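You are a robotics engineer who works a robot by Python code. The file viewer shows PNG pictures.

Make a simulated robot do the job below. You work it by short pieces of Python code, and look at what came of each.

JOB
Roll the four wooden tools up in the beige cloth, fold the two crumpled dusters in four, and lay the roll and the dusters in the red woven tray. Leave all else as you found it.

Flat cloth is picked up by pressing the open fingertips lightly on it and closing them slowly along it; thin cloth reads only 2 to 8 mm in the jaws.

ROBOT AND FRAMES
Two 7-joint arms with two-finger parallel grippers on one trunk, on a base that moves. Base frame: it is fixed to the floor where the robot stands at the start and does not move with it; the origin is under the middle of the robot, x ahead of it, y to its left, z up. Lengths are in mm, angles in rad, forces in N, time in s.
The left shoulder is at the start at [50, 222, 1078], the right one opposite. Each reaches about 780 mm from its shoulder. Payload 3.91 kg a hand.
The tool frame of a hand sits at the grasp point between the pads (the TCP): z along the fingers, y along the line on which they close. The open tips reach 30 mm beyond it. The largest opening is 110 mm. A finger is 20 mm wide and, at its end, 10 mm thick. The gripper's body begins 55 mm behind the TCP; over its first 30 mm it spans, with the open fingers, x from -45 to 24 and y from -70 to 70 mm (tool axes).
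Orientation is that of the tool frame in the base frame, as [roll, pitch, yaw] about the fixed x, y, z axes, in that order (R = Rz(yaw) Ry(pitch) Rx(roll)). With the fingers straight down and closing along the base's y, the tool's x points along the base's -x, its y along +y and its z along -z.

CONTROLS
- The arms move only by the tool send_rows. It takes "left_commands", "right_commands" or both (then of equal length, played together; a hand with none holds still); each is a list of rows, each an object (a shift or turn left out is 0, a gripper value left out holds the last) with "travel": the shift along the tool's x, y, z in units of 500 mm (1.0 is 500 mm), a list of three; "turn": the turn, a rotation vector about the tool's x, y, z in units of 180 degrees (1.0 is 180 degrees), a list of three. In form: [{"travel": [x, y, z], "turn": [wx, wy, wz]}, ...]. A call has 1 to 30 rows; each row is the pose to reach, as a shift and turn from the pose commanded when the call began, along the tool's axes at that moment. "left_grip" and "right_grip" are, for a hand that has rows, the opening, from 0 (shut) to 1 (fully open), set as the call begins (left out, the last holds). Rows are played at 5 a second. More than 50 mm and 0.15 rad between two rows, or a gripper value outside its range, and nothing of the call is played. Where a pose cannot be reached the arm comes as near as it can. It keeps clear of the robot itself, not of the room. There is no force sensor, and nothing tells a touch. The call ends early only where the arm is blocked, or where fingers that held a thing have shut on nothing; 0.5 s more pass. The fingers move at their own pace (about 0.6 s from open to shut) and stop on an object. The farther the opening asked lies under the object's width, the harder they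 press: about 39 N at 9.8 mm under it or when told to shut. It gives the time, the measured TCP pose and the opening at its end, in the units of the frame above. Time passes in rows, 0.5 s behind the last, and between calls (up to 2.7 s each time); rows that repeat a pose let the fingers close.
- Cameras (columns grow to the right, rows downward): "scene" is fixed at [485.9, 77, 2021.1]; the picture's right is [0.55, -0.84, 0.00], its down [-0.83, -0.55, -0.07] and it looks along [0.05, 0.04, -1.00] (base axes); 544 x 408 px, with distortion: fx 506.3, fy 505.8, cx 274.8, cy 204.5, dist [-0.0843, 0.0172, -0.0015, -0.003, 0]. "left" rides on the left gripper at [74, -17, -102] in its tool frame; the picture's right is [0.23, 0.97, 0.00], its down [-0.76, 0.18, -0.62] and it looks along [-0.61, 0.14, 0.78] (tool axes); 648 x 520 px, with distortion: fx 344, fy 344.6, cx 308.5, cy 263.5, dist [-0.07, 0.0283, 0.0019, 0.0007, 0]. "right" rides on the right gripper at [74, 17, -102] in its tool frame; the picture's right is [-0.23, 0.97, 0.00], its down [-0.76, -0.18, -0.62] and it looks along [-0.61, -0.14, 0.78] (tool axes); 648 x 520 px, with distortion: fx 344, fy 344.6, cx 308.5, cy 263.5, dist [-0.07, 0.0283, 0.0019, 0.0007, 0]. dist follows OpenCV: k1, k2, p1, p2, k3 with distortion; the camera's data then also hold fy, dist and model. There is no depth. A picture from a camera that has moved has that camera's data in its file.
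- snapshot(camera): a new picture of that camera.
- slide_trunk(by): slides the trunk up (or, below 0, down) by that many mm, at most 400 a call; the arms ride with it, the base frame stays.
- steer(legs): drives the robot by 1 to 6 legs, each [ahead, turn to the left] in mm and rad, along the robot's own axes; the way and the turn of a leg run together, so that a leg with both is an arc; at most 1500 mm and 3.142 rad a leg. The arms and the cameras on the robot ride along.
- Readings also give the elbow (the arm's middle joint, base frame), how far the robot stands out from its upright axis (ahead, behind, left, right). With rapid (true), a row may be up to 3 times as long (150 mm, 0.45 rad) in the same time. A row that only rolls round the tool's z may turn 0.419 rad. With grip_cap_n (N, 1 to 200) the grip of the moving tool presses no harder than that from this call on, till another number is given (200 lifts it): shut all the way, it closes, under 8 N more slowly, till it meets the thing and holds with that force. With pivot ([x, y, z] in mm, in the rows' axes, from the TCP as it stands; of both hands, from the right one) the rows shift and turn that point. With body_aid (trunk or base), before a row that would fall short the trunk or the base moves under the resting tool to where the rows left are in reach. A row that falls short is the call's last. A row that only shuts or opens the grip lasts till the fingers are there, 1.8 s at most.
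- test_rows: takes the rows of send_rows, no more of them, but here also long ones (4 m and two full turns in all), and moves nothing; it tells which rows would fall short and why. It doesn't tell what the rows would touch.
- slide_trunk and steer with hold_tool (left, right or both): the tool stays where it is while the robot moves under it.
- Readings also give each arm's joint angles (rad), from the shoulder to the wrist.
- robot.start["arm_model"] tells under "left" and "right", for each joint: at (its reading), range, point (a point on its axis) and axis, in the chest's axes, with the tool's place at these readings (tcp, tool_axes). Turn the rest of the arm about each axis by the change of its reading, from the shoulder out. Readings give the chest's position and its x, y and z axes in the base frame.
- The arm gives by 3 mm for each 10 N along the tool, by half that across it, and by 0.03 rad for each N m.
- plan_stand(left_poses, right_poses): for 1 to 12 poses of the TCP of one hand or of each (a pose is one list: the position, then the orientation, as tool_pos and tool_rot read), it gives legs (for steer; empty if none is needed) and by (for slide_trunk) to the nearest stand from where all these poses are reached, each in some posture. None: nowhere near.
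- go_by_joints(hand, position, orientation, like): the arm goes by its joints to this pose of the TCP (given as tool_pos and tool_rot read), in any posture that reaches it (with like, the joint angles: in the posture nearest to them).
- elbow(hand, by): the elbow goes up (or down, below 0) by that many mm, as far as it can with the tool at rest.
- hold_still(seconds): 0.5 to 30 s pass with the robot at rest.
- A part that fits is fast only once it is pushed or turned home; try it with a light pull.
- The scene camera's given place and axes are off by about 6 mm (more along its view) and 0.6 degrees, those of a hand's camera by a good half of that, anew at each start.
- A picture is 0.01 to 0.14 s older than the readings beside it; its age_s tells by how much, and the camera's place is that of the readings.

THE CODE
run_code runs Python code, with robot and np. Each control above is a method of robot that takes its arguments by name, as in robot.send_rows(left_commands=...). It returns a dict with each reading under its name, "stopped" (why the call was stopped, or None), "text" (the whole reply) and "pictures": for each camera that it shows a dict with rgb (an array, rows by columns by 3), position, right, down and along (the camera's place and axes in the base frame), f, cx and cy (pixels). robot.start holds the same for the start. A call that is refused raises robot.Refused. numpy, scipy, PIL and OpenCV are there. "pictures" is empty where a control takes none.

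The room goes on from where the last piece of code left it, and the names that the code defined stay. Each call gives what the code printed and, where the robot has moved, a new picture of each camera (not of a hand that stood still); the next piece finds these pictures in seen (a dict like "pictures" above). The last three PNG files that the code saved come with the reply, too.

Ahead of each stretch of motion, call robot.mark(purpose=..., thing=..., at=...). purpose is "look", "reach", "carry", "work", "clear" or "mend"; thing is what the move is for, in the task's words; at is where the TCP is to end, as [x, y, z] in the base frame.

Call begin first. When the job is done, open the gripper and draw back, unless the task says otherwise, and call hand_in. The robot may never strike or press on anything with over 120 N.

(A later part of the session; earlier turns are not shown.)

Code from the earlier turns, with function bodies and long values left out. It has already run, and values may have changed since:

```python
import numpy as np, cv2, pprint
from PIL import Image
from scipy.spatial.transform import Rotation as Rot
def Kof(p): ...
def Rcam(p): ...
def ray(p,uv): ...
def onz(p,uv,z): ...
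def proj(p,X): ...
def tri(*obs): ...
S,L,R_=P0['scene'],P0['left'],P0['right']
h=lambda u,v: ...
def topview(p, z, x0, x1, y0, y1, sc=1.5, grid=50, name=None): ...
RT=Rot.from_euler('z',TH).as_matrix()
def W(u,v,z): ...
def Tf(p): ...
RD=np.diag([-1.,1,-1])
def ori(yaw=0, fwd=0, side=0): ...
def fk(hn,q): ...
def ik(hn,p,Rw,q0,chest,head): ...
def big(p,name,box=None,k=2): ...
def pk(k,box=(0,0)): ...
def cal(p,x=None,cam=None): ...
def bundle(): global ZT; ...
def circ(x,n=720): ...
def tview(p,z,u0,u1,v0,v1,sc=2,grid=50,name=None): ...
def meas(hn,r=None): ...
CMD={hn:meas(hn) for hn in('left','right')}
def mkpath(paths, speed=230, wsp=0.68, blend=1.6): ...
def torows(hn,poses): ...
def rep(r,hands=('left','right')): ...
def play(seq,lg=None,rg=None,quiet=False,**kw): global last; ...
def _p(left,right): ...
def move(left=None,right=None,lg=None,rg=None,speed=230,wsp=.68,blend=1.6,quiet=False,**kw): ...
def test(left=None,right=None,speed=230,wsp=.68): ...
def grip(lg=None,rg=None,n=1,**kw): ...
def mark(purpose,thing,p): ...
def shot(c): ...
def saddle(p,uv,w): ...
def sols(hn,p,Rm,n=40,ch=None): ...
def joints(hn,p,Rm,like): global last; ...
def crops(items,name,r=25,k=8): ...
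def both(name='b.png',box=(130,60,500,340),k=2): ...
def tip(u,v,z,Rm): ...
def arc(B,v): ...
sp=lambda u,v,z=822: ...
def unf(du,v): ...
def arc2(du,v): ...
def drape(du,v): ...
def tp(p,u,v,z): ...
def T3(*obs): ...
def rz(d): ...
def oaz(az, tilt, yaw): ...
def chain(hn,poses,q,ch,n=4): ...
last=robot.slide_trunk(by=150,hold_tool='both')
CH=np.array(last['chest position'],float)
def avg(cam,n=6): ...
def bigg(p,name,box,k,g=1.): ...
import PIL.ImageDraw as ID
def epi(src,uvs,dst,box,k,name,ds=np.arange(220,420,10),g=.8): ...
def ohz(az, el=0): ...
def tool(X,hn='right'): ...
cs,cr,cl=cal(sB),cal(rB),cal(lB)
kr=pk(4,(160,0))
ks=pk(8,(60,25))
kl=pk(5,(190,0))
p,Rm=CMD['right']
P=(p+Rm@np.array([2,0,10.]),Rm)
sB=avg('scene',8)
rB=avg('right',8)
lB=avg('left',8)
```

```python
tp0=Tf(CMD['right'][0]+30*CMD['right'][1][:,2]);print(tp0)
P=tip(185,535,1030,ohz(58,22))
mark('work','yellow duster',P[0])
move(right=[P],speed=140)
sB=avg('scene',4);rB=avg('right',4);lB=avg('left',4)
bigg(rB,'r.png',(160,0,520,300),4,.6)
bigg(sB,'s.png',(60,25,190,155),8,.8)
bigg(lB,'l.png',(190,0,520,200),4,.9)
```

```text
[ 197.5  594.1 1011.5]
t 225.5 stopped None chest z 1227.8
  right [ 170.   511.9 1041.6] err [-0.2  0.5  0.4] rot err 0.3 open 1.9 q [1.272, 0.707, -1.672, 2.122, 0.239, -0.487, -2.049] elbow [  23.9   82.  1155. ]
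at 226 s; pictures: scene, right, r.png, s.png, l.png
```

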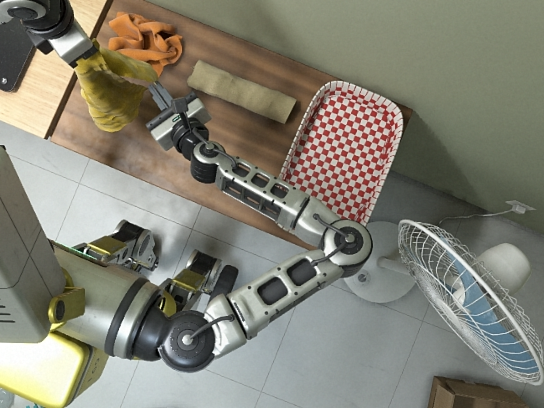

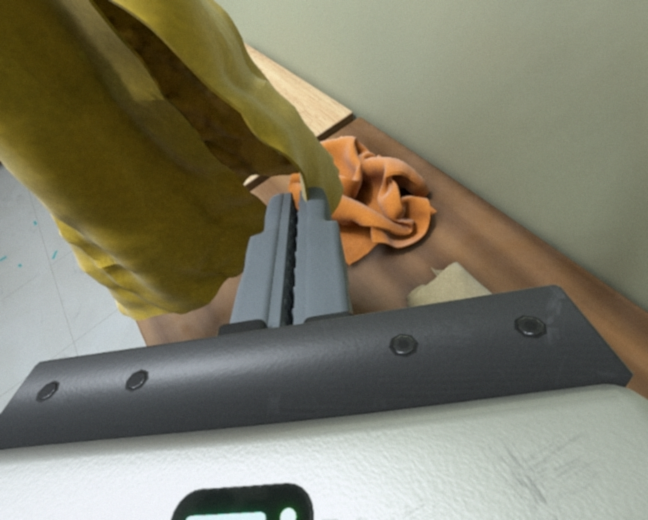

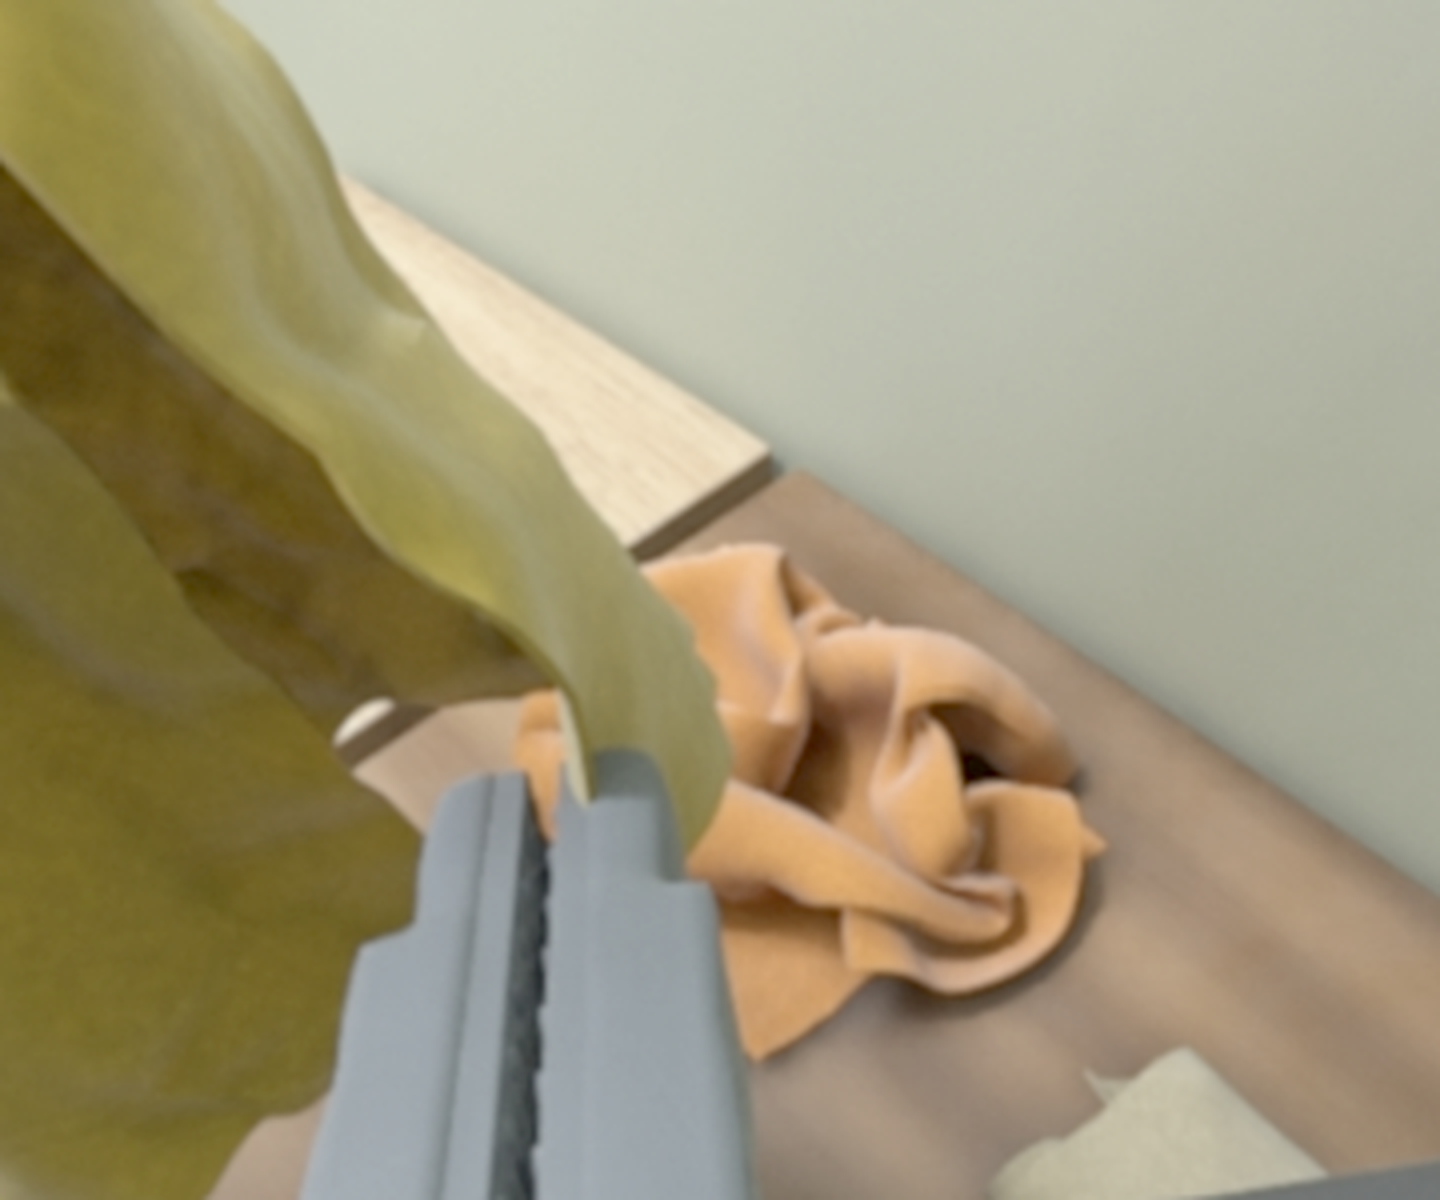

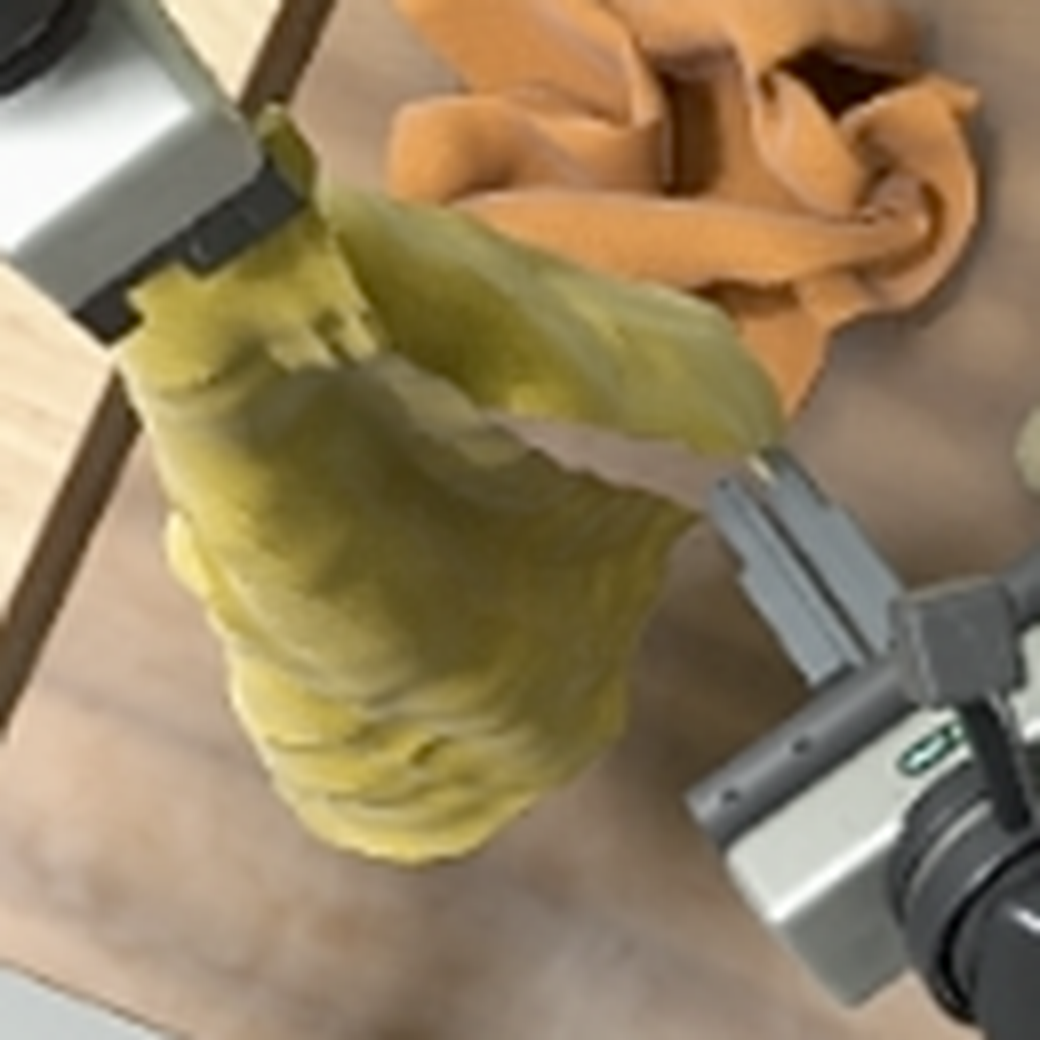

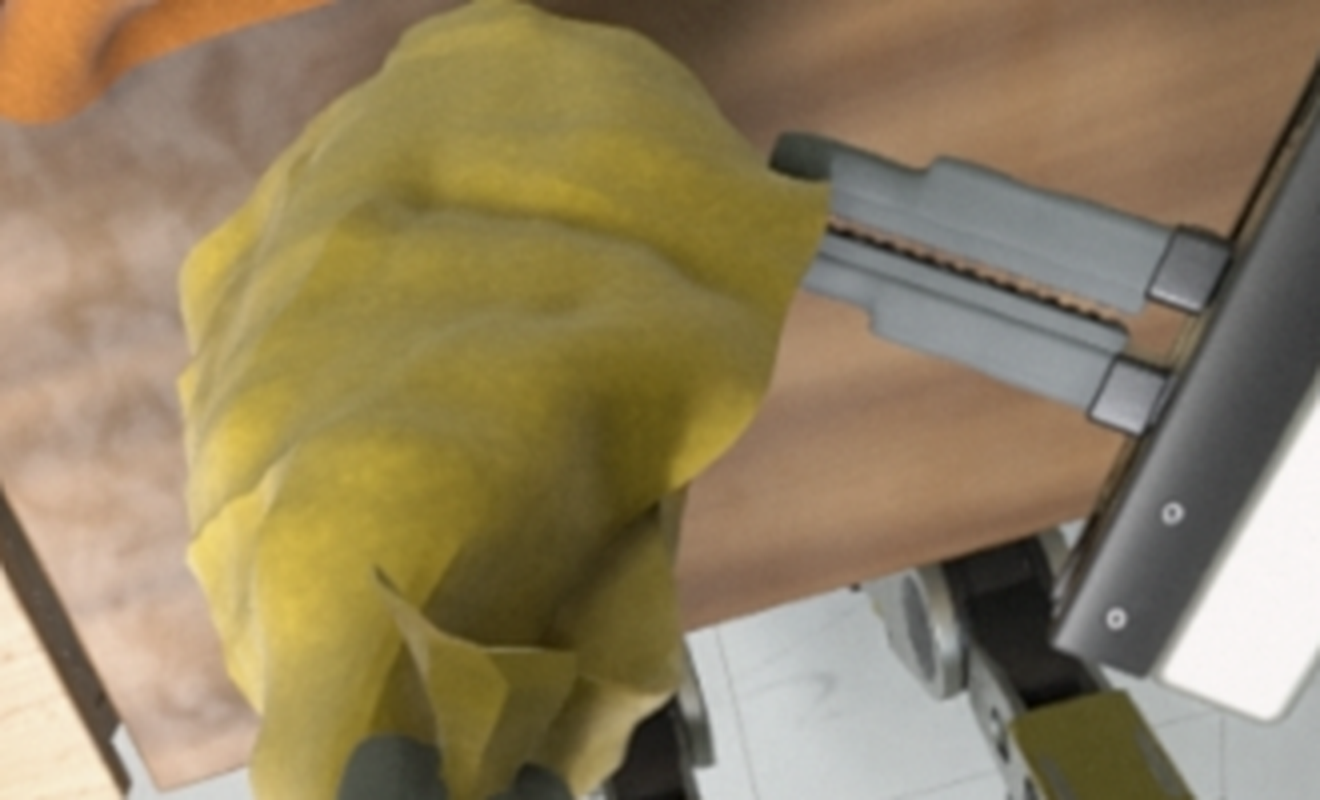

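```python
def st(M,al):
    a=np.array([np.cos(np.radians(al)),np.sin(np.radians(al)),0]);n=np.array([-a[1],a[0],0]);return np.array([M[0],M[1],0.]),a,n
def otilt(al,t,inw=0):
    # upright hand, camera toward +a; fingers lean t deg toward -n (the fold), inw deg toward +a
    _,a,n=st((0,0),al)
    return RT@Rot.from_rotvec(-a*np.radians(t)).as_matrix()@Rot.from_rotvec(-n*np.radians(inw)).as_matrix()@rz(al-180)@RD
print((RT.T@otilt(20,30))[:,2],(RT.T@otilt(20,0,20))[:,2])
def foldpath(M,al,s=240,g=15):
    M,a,n=st(M,al);Z=np.array([0,0,1.]);h=s/2
    prof=[(h+10,801+s+20,0),(-h/2+5,801+h+15,0),(0,801+h*.8,10),(h/2-15,815,30)]
    Lp=[tip(*(M+(s-g)*a+y*n+z*Z),otilt(al,t*.5)) for y,z,t in prof]
    Rp=[tip(*(M+g*a+y*n+z*Z),otilt(al,t)) for y,z,t in prof]
    return Lp,Rp
qL=np.array(last['left_joint angles']);qR=np.array(last['right_joint angles'])
for M,al in[((-30,340),20),((-30,520),20),((-30,520),35)]:
    Lp,Rp=foldpath(M,al)
    print(M,al)
    for i in range(1,5): print('  L',chain('left',Lp[:i],qL,CH,6)[:3],'\n  R',chain('right',Rp[:i],qR,CH,6)[:3])
    test(left=Lp,right=Rp)
```

```text
[ 0.2 -0.5 -0.9] [ 0.3  0.1 -0.9]
(-30, 340) 20
  L (np.float64(0.0), [1.87, 0.45, -1.73, 1.86, 1.82, -1.47, -1.42], array([  61.3,  816.6, 1305.6])) 
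  R (np.float64(0.0), [1.74, 0.21, -1.45, 2.37, 1.8, -1.56, -1.32], array([  86.2,  218.7, 1280.6]))
  L (np.float64(0.0), [1.56, -0.22, -1.84, 1.01, 1.7, -1.34, -1.58], array([  82.4,  621.3, 1218.5])) 
  R (np.float64(13.0), [0.95, 1.03, -1.26, 2.48, 1.21, -1.68, -2.1], array([ -62.4,   15.5, 1132.7]))
  L (np.float64(0.0), [1.53, 0.03, -1.9, 1.38, 1.59, -1.15, -1.45], array([  93.8,  695.9, 1209.3])) 
  R (np.float64(4.2), [0.83, 0.64, -1.42, 2.43, 0.9, -1.96, -1.84], array([ -17.6,   97.5, 1061. ]))
  L (np.float64(0.0), [1.38, 0.24, -2.01, 1.55, 1.32, -0.83, -1.36], array([  82.6,  758.8, 1164.2])) 
  R (np.float64(0.0), [0.96, 0.18, -1.94, 2.01, 0.86, -1.98, -1.49], array([  34.9,  225.6, 1052.4]))
21 rows: right hand would fall short: row 14, 15, 16 (row 14: joint 4 at its end (1 is at the shoulder); short by 45.0 mm and 0.0 rad; another posture of the arm reaches the last pose; with body_aid the robot looks for a place from which the rows are in reach)
(-30, 520) 20
  L (np.float64(0.0), [1.86, 1.02, -1.73, 2.02, 1.74, -1.59, -1.81], array([ -38.3,  948.4, 1273.3])) 
  R (np.float64(0.0), [1.72, -0.37, -1.47, 1.7, 1.71, -1.6, -1.41], array([  62.6,  386.5, 1269.1]))
  L (np.float64(0.0), [1.57, 0.39, -1.81, 1.58, 1.57, -1.33, -1.6], array([  79.2,  798.5, 1223.5])) 
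  R (np.float64(0.0), [1.53, 0.26, -1.81, 2.18, 1.4, -1.39, -1.54], array([  88.1,  203.4, 1211.6]))
  L (np.float64(0.0), [1.51, 0.61, -1.86, 1.76, 1.46, -1.18, -1.62], array([  50.1,  859.5, 1205.3])) 
  R (np.float64(0.0), [1.46, -0.1, -1.89, 1.93, 1.38, -1.49, -1.42], array([  87.6,  308. , 1189.2]))
  L (np.float64(0.0), [1.31, 0.8, -1.92, 1.76, 1.32, -0.84, -1.76], array([   7.6,  905.4, 1164.6])) 
  R (np.float64(5.1), [0.86, -0.37, -1.83, 1.36, 0.88, -1.98, -1.64], array([  -3. ,  386. , 1046.6]))
21 rows: right hand would fall short: row 20, 21 (row 20: the arm would meet the robot's body; short by 6.0 mm and 0.017 rad; no clear posture reaches the last pose from here; it does with the base -100.0 mm ahead and 0.0 to the left and the trunk moved by -150.0; it does with the tool turned by [0.227, 0.14, 0.0] rad about the base axes; with body_aid the robot looks for a place from which the rows are in reach)
(-30, 520) 35
  L (np.float64(0.0), [1.91, 1.26, -1.74, 2.23, 1.75, -1.63, -1.56], array([ -98.6,  981.6, 1260.8])) 
  R (np.float64(0.0), [1.93, -0.37, -1.53, 1.8, 1.87, -1.41, -1.6], array([  48.7,  386.6, 1322. ]))
  L (np.float64(0.0), [1.59, 0.58, -1.83, 1.74, 1.55, -1.32, -1.37], array([  55.7,  851.6, 1227.3])) 
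  R (np.float64(0.0), [1.74, 0.16, -1.97, 2.12, 1.52, -1.17, -1.82], array([  89.3,  229.2, 1269.7]))
  L (np.float64(0.0), [1.52, 0.81, -1.89, 1.93, 1.39, -1.16, -1.37], array([  15.6,  905.9, 1210.2])) 
  R (np.float64(0.0), [1.67, -0.19, -2.02, 1.96, 1.47, -1.27, -1.6], array([  83.8,  335.1, 1246.1]))
  L (np.float64(0.0), [1.32, 1.0, -1.98, 1.95, 1.12, -0.8, -1.41], array([ -34.1,  944.2, 1174.7])) 
  R (np.float64(2.7), [0.86, -0.37, -1.92, 1.47, 0.82, -1.98, -1.78], array([  -3.3,  385.5, 1045.9]))
20 rows: right hand would fall short: row 19, 20 (row 19: the arm would meet the robot's body; short by 7.0 mm and 0.017 rad; no clear posture reaches the last pose from here; it does with the base -100.0 mm ahead and 0.0 to the left; it does with the tool turned by [0.175, 0.192, 0.0] rad about the base axes; with body_aid the robot looks for a place from which the rows are in reach)
at 226 s; pictures: scene
```

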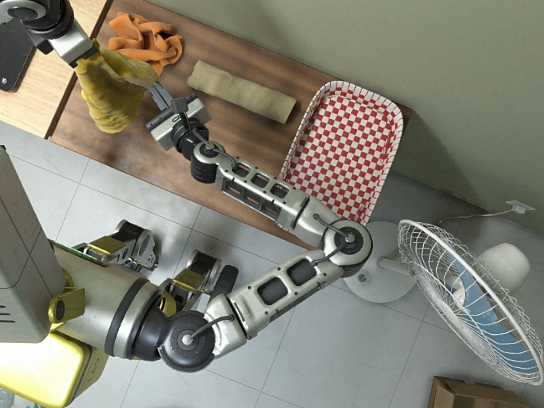

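```python
im=Image.fromarray(S['rgb']).resize((1088,816),Image.LANCZOS);d_=ID.Draw(im);cS=cal(S,cam='scene')
for back,col in((0,'blue'),(90,'red')):
    for z in(0,600):
        pts=[tuple((proj(cS,W(-255-back+du,480+dv,z))[0]+.5)*2) for du,dv in((-290,-220),(-290,220),(250,220),(250,-220),(-290,-220))]
        d_.line(pts,fill=col,width=2 if z==0 else 1)
im.save('a.png')
CHb=CH+RT@np.array([-90,0,0.])
for M,al in[((-28,335),35),((-28,520),35)]:
    Lp,Rp=foldpath(M,al)
    print(M,al)
    for i in range(1,5): print('  L',chain('left',Lp[:i],qL,CHb,6)[:3],'\n  R',chain('right',Rp[:i],qR,CHb,6)[:3])
```

```text
(-28, 335) 35
  L (np.float64(0.0), [1.86, 0.51, -1.75, 1.77, 1.81, -1.49, -1.31], array([ -35.1,  833.8, 1300.2])) 
  R (np.float64(0.0), [2.02, 0.36, -1.73, 2.27, 1.91, -1.31, -1.92], array([ -35.7,  175. , 1348.9]))
  L (np.float64(0.0), [1.52, -0.2, -1.82, 0.69, 1.73, -1.38, -1.65], array([  -6.9,  625.8, 1207.6])) 
  R (np.float64(0.0), [1.8, 0.83, -2.11, 2.12, 1.51, -1.18, -2.49], array([ -84.8,   51.5, 1266.1]))
  L (np.float64(0.0), [1.51, 0.1, -1.88, 1.2, 1.62, -1.17, -1.42], array([   3.3,  715.4, 1203.6])) 
  R (np.float64(0.0), [1.69, 0.55, -2.14, 2.19, 1.26, -1.25, -2.05], array([ -32.1,  119.6, 1248.1]))
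  L (np.float64(0.0), [1.38, 0.31, -1.98, 1.44, 1.35, -0.84, -1.28], array([ -11.7,  777.4, 1163.6])) 
  R (np.float64(0.0), [1.41, 0.07, -2.27, 1.96, 1.05, -1.53, -1.65], array([  -2. ,  255.1, 1167.8]))
(-28, 520) 35
  L (np.float64(0.0), [1.86, 1.04, -1.76, 1.86, 1.73, -1.59, -1.72], array([-131. ,  950.5, 1271.8])) 
  R (np.float64(0.0), [1.83, -0.26, -1.57, 1.63, 1.82, -1.49, -1.87], array([ -21.3,  355.5, 1300.3]))
  L (np.float64(0.0), [1.56, 0.4, -1.8, 1.26, 1.64, -1.34, -1.68], array([ -12.1,  802.2, 1219.8])) 
  R (np.float64(0.0), [1.63, 0.24, -1.87, 1.83, 1.56, -1.28, -2.17], array([  -0.9,  207.9, 1239.8]))
  L (np.float64(0.0), [1.5, 0.63, -1.84, 1.51, 1.54, -1.17, -1.64], array([ -43.1,  864.6, 1204.8])) 
  R (np.float64(0.0), [1.58, -0.06, -1.96, 1.73, 1.45, -1.35, -1.94], array([   1.8,  295.8, 1223.2]))
  L (np.float64(0.0), [1.31, 0.82, -1.88, 1.58, 1.41, -0.82, -1.71], array([ -84.7,  908.2, 1166. ])) 
  R (np.float64(0.0), [1.09, -0.37, -1.95, 1.29, 0.99, -1.77, -1.93], array([ -57.9,  385.3, 1095.2]))
at 226 s; pictures: a.png
```

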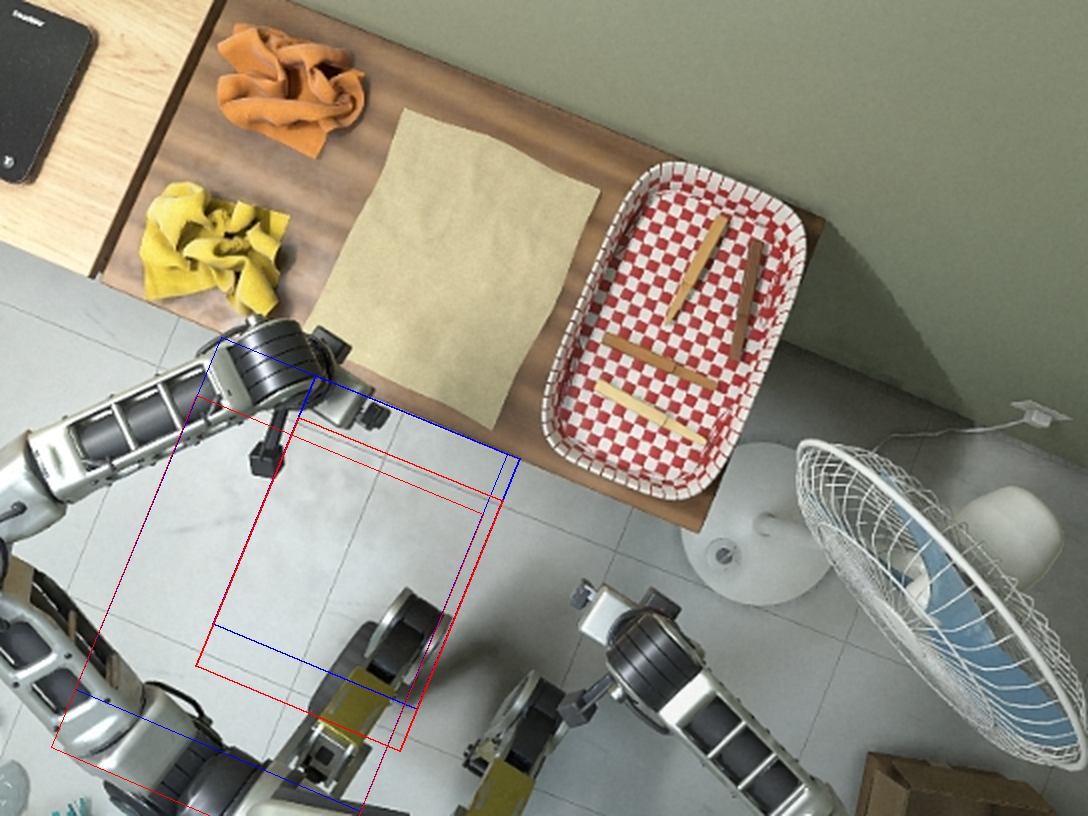

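```python
mark('carry','yellow duster',CMD['right'][0]+RT@np.array([-90,0,0.]))
last=robot.steer(legs=[[-90,0]])
for hn in('left','right'): CMD[hn]=meas(hn)
CH=np.array(last['chest position'],float);HD=last['robot x, y, heading'][2]
rep(last,['left','right']);print(Tf(CH),HD,last['robot x, y, heading'])
def tips(hn): return Tf(CMD[hn][0]+30*CMD[hn][1][:,2])
print(tips('left'),tips('right'))
M,a,n=st((-28,345),35);Z=np.array([0,0,1.])
Lend=M+215*a+75*n+1075*Z;Rend=M+20*a+75*n+1075*Z;print(Lend,Rend)
L0,R0=tips('left'),tips('right');d0=R0-L0
Lp=[];Rp=[]
for f in(.33,.66,1):
    Lt=L0+(Lend-L0)*f;az=np.radians(np.interp(f,[0,1],[np.degrees(np.arctan2(d0[1],d0[0])),-145]));el=np.radians(np.interp(f,[0,1],[np.degrees(np.arcsin(d0[2]/np.linalg.norm(d0))),0]));dist=np.interp(f,[0,1],[np.linalg.norm(d0),195])
    Rt=Lt+dist*np.array([np.cos(az)*np.cos(el),np.sin(az)*np.cos(el),np.sin(el)])
    Lp.append(tip(*Lt,ori(np.interp(f,[0,1],[-212,-145]))));Rp.append(tip(*Rt,ohz(np.interp(f,[0,1],[58,35]),np.interp(f,[0,1],[22,82]))))
    print(Lt,Rt,'right cam',Tf(Rp[-1][0]+Rp[-1][1]@[85,17,-105]))
r=test(left=Lp,right=Rp)
```

```text
t 227.9 stopped None chest z 1227.8
  left [  74.3  606.4 1236.3] err [0. 0. 0.] rot err 0.0 open 2.3 q [2.021, 0.567, -1.513, 1.63, 1.981, -1.84, -2.564] elbow [ -59.   847.4 1343. ]
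  right [  79.9  512.5 1042.2] err [0. 0. 0.] rot err 0.0 open 1.9 q [1.274, 0.707, -1.672, 2.121, 0.241, -0.487, -2.049] elbow [ -65.7   81.9 1156. ]
[-344.8  482.5 1227.8] 0.19 [91.5, 289.0, 0.19]
[  74.2  606.5 1206.3] [  94.6  536.2 1031.1]
[ 105.1  529.8 1075. ] [ -54.6  417.9 1075. ]
[  84.4  581.1 1163. ] [  67.2  447.1 1027.2] right cam [  52.3  402.4 1180.6]
[  94.6  555.8 1119.6] [   3.5  402.9 1044.5] right cam [  22.8  397.6 1203.6]
[ 105.1  529.8 1075. ] [ -54.6  417.9 1075. ] right cam [   8.7  441.5 1220.5]
11 rows: every row is in reach
at 228 s; pictures: scene, right, left
```

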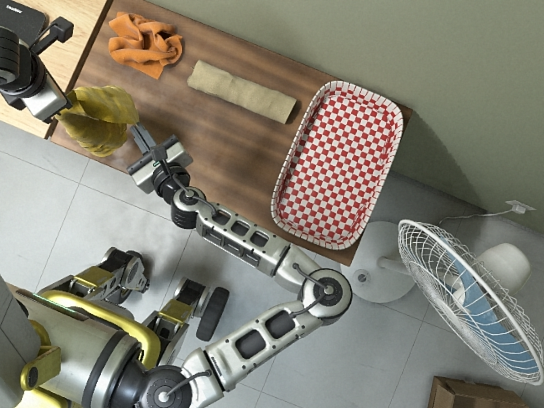

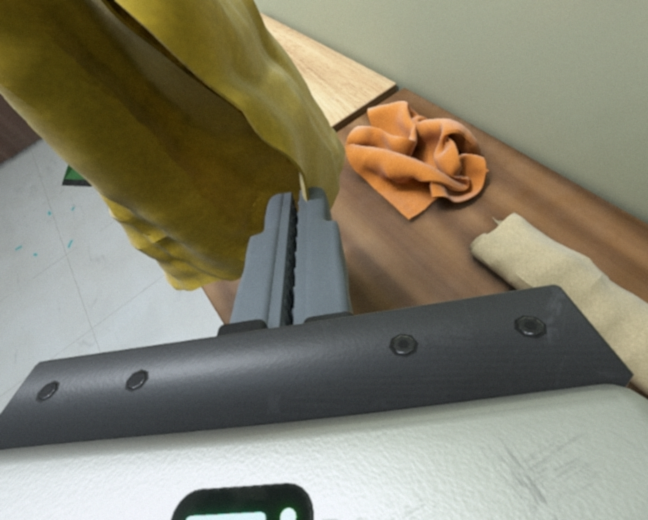

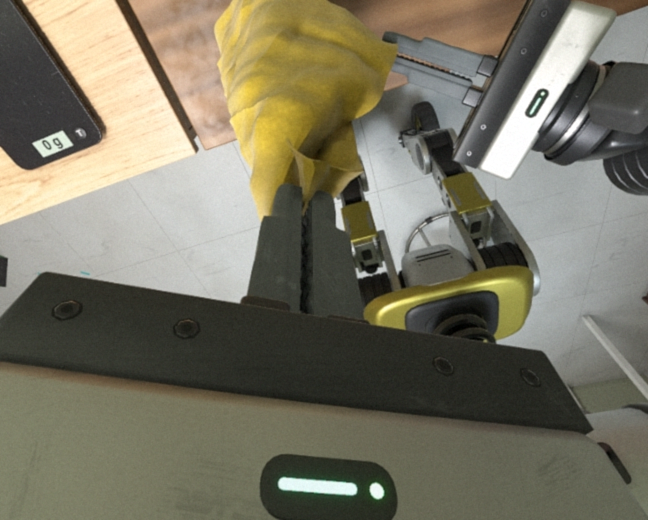

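```python
Lend=M+215*a+75*n+1090*Z
Lp=[];Rp=[]
for f,zz in((.33,1185),(.66,1142),(1,1090)):
    Lt=L0+(Lend-L0)*f;Lt[2]=zz;az=np.radians(np.interp(f,[0,1],[np.degrees(np.arctan2(d0[1],d0[0])),-145]));el=np.radians(np.interp(f,[0,1],[np.degrees(np.arcsin(d0[2]/np.linalg.norm(d0))),0]));dist=np.interp(f,[0,1],[np.linalg.norm(d0),192])
    Rt=Lt+dist*np.array([np.cos(az)*np.cos(el),np.sin(az)*np.cos(el),np.sin(el)])
    Lp.append(tip(*Lt,ori(np.interp(f,[0,1],[-212,-145]))));Rp.append(tip(*Rt,ohz(np.interp(f,[0,1],[58,35]),np.interp(f,[0,1],[22,82]))))
r=test(left=Lp,right=Rp)
if 'every row is in reach' in r['text']:
    mark('work','yellow duster',Rp[-1][0])
    move(left=Lp,right=Rp,speed=150,wsp=.5)
    sB=avg('scene',3);rB=avg('right',3);lB=avg('left',3)
    bigg(rB,'r.png',(0,0,648,400),2,.7)
    bigg(sB,'s.png',(0,25,260,255),4,.8)
    bigg(lB,'l.png',(0,0,648,400),2,.9)
```

```text
11 rows: every row is in reach
t 234.4 stopped None chest z 1227.5
  left [ 104.7  529.9 1119.9] err [-0.4  0.1 -0.1] rot err 0.2 open 2.4 q [1.908, 0.349, -1.749, 1.564, 1.887, -1.518, -1.354] elbow [ -23.5  788.6 1319. ]
  right [ -54.9  416.8 1119.7] err [ 0.7 -0.5 -0. ] rot err 0.2 open 1.9 q [2.086, 0.569, -1.724, 2.314, 1.855, -1.316, -2.051] elbow [ -66.2  116.6 1353. ]
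at 235 s; pictures: scene, right, left, r.png, s.png, l.png
```

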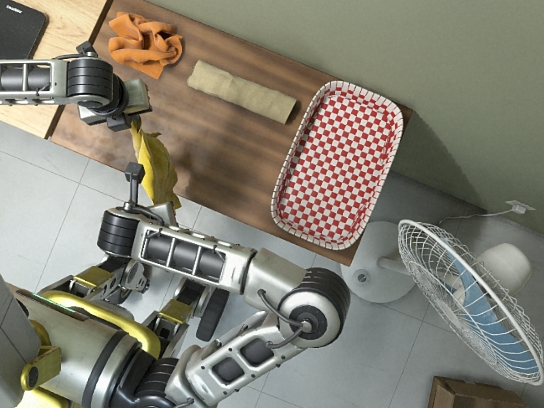

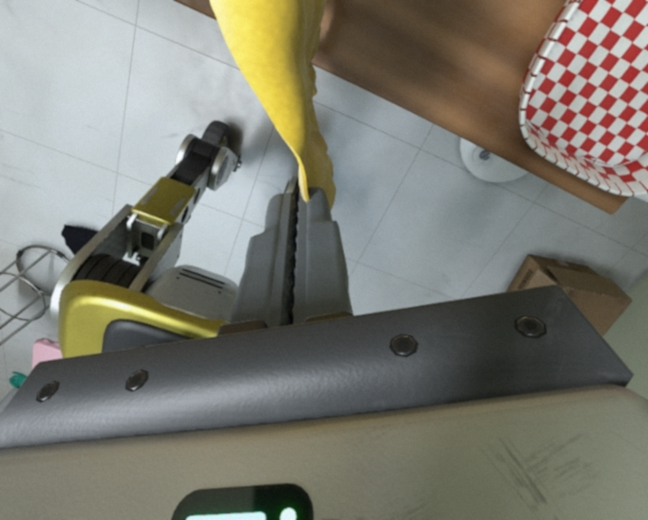

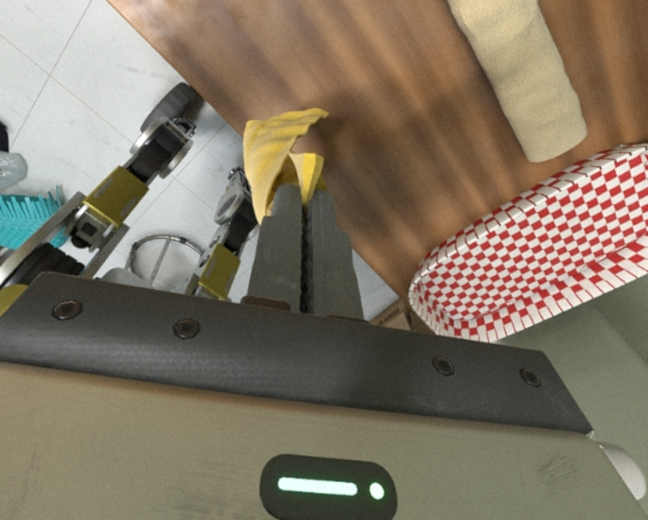

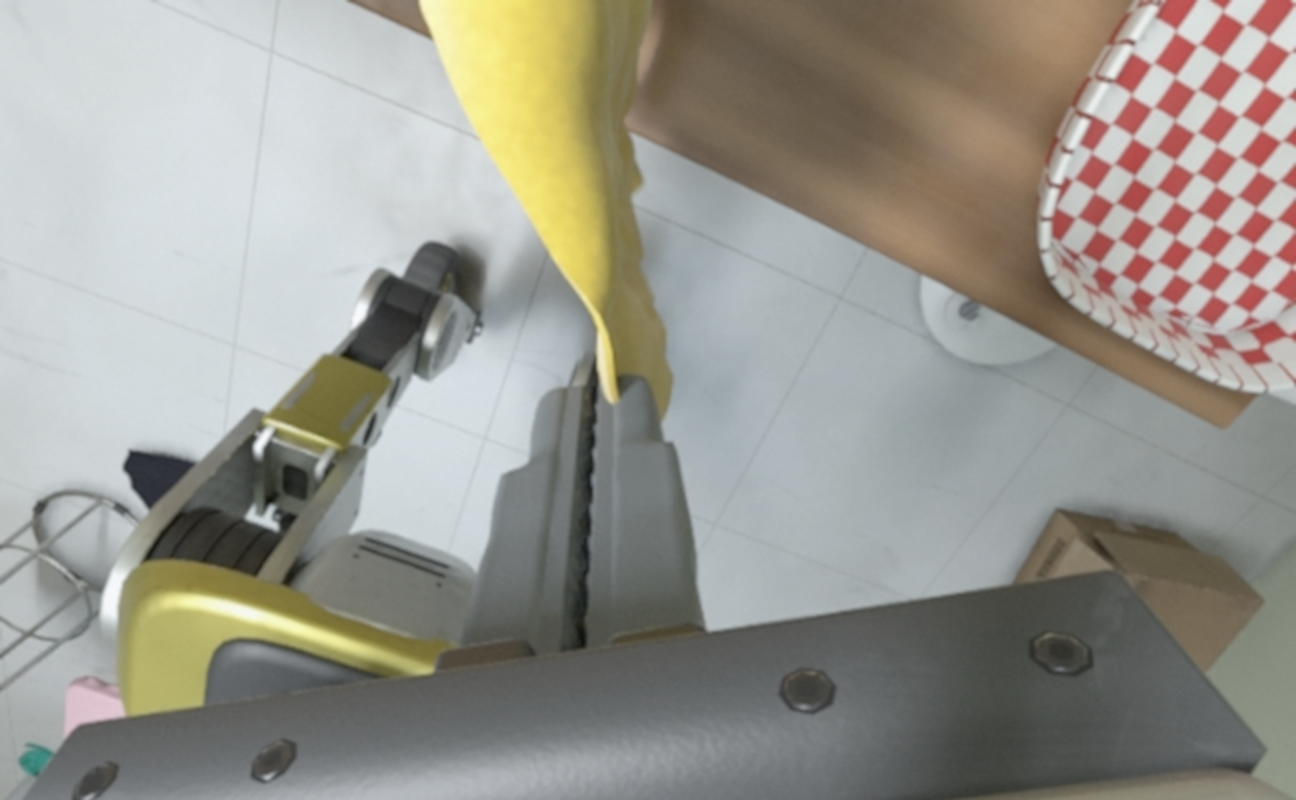

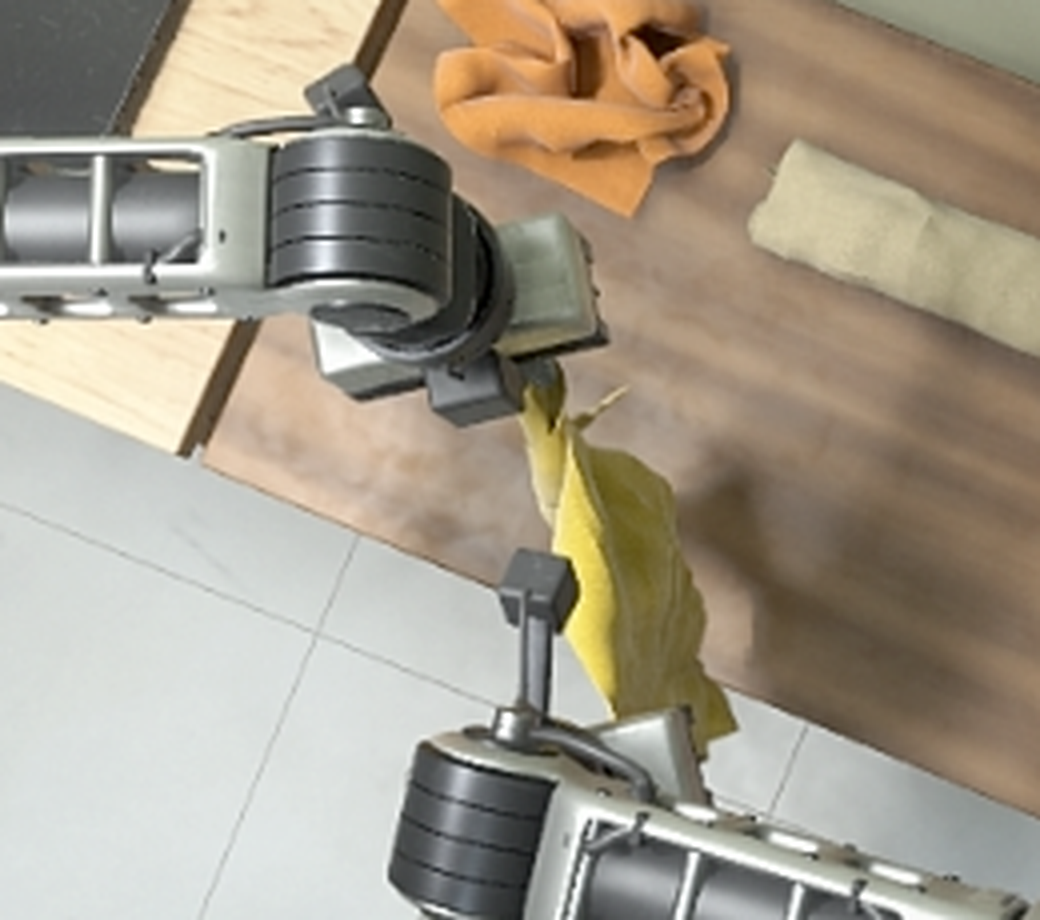

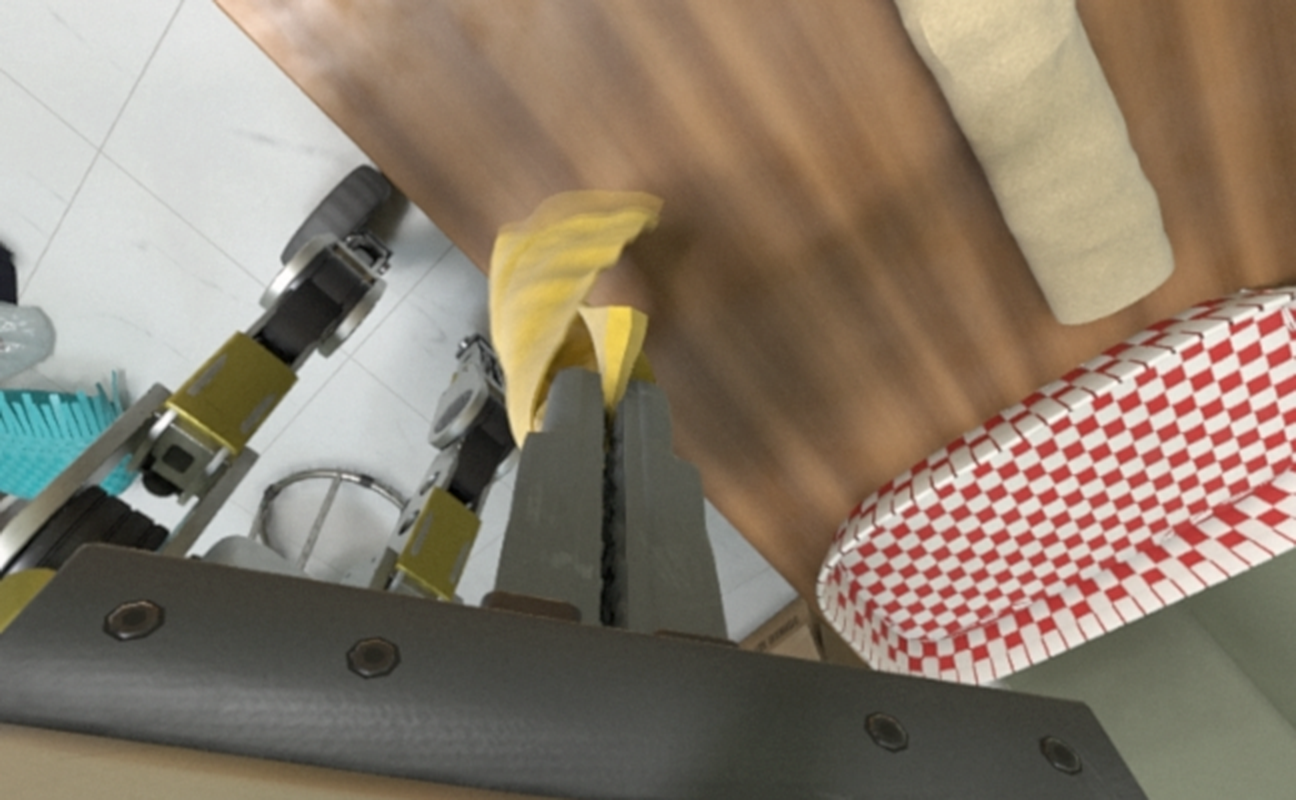

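```python
for i in range(10): shot('left')
sB=avg('scene',4);rB=avg('right',4);lB=avg('left',4)
bigg(rB,'r.png',(180,0,400,240),4,.9)
bigg(sB,'s.png',(110,100,210,230),8,.9)
bigg(lB,'l.png',(220,60,380,240),5,.9)
print(tips('left'),tips('right'))
```

```text
[ 105.1  529.8 1090. ] [ -52.2  419.6 1090. ]
at 238 s; pictures: r.png, s.png, l.png
```

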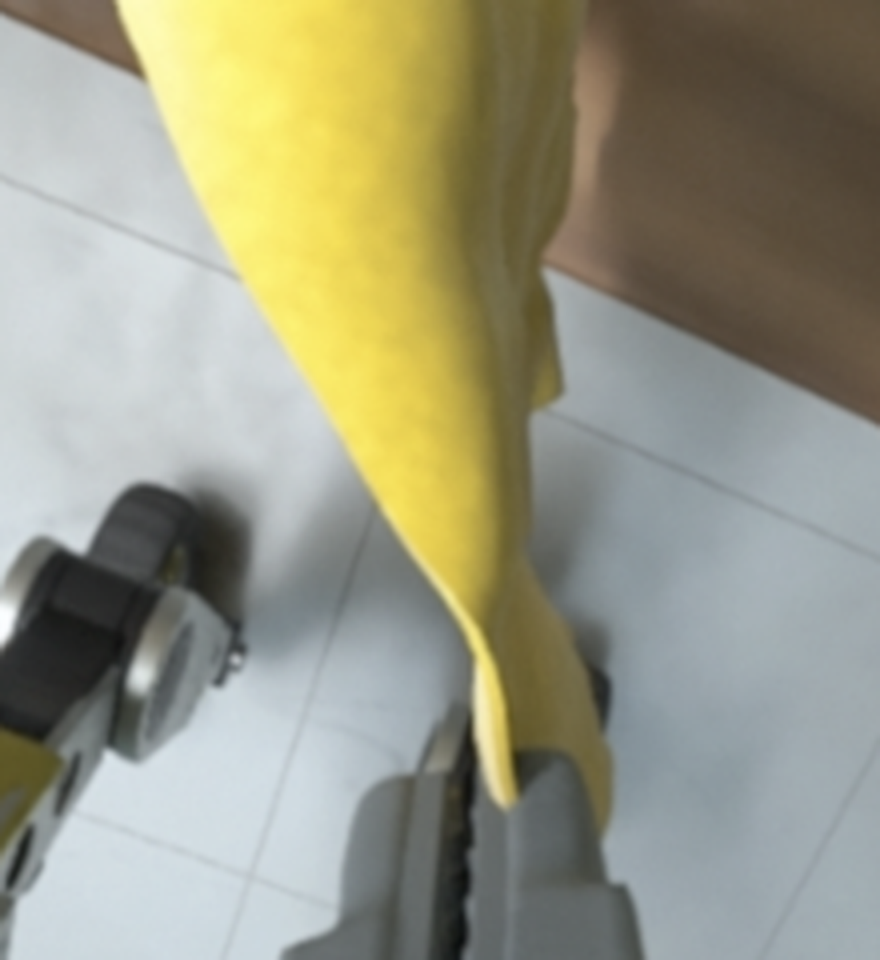

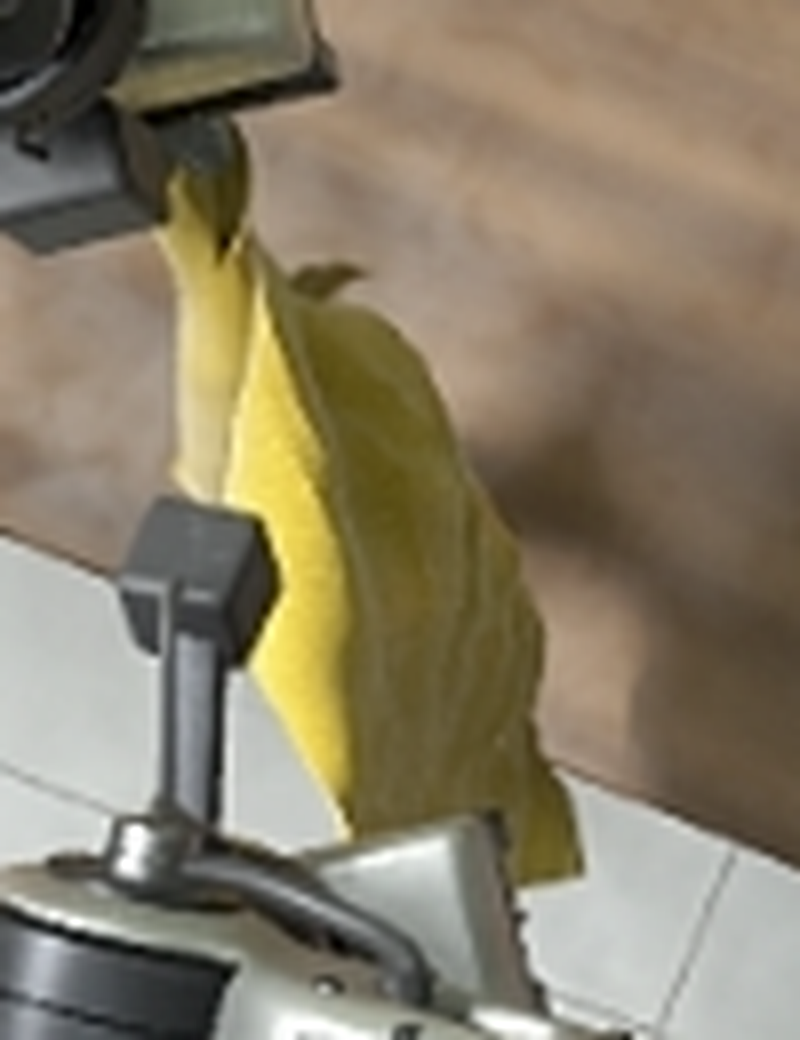

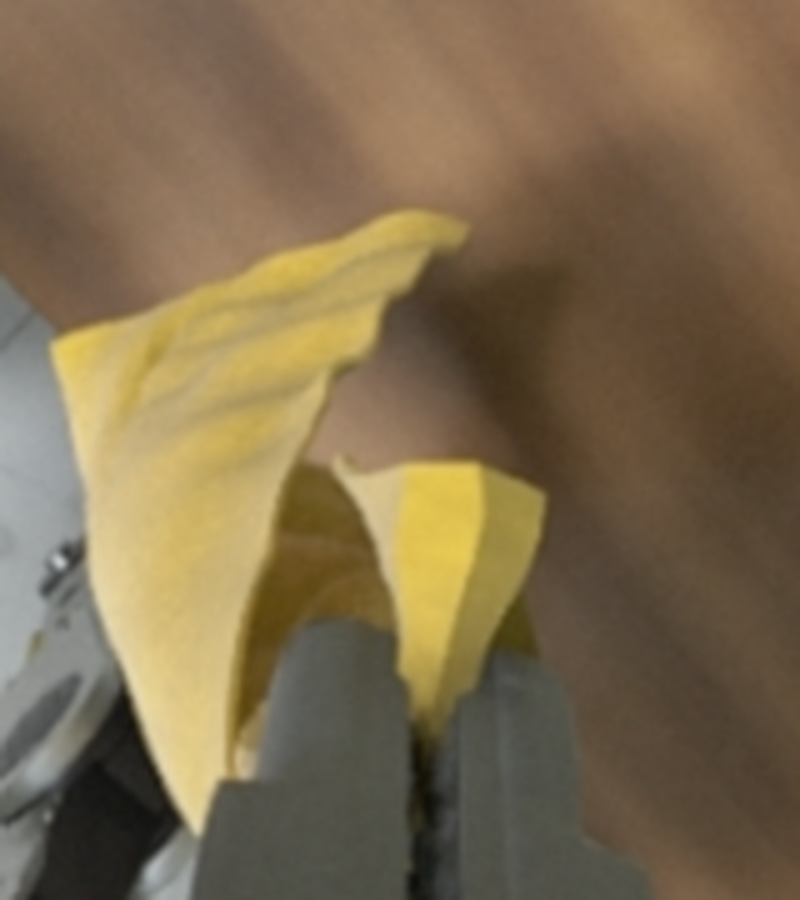

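```python
cs,cr,cl=cal(sB),cal(rB),cal(lB)
kr=pk(4,(180,0));ks=pk(8,(110,100));kl=pk(5,(220,60))
def loc(X): X=np.array(X)-M;return np.array([X@a,X@n,X[2]]).round(1)
print('D',loc(T3((cl,kl(468,232)),(cs,ks(372,272)))))
print('B?',loc(T3((cr,kr(563,395)),(cs,ks(583,875)))))
print('top bend',loc(T3((cl,kl(52,345)),(cs,ks(172,478)))))
print(loc(tips('left')),loc(tips('right')))
Lp=[tip(*(M+222*a+75*n+1090*Z),ori(-222))];Rp=[tip(*(M+17*a+75*n+1090*Z),ohz(35,82))]
r=test(left=Lp,right=Rp)
if 'every row is in reach' in r['text']:
    mark('work','yellow duster',Lp[-1][0])
    move(left=Lp,right=Rp,speed=150,wsp=.72)
    for i in range(6): shot('left')
    sB=avg('scene',3);rB=avg('right',3);lB=avg('left',3)
    bigg(rB,'r.png',(180,0,400,240),4,.9)
    bigg(sB,'s.png',(110,100,210,230),8,.9)
    bigg(lB,'l.png',(180,40,480,280),4,.9)
```

```text
[108.2 526.  907.8] [1.8, 1.8]
D [215.4  70.2 907.8]
[-28.2 420.  836. ] [0.0, 0.0]
B? [ 42.9  61.6 836. ]
[ 33.7 560.7 889.8] [1.5, 1.5]
top bend [174.3 141.3 889.8]
[ 215.   75. 1090.] [  23.   75. 1090.]
12 rows: every row is in reach
t 240.1 stopped None chest z 1228.2
  left [ 110.5  533.4 1120. ] err [-0.3 -0.3  0. ] rot err 0.3 open 2.4 q [1.822, 0.361, -1.641, 1.545, 1.803, -1.599, -2.7] elbow [ -17.8  791.6 1298. ]
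  right [ -59.5  412.8 1119.2] err [ 1.  -1.  -0.5] rot err 0.2 open 1.9 q [2.087, 0.585, -1.723, 2.339, 1.854, -1.314, -2.04] elbow [ -67.9  112.9 1354. ]
at 240 s; pictures: scene, right, left, r.png, s.png, l.png
```

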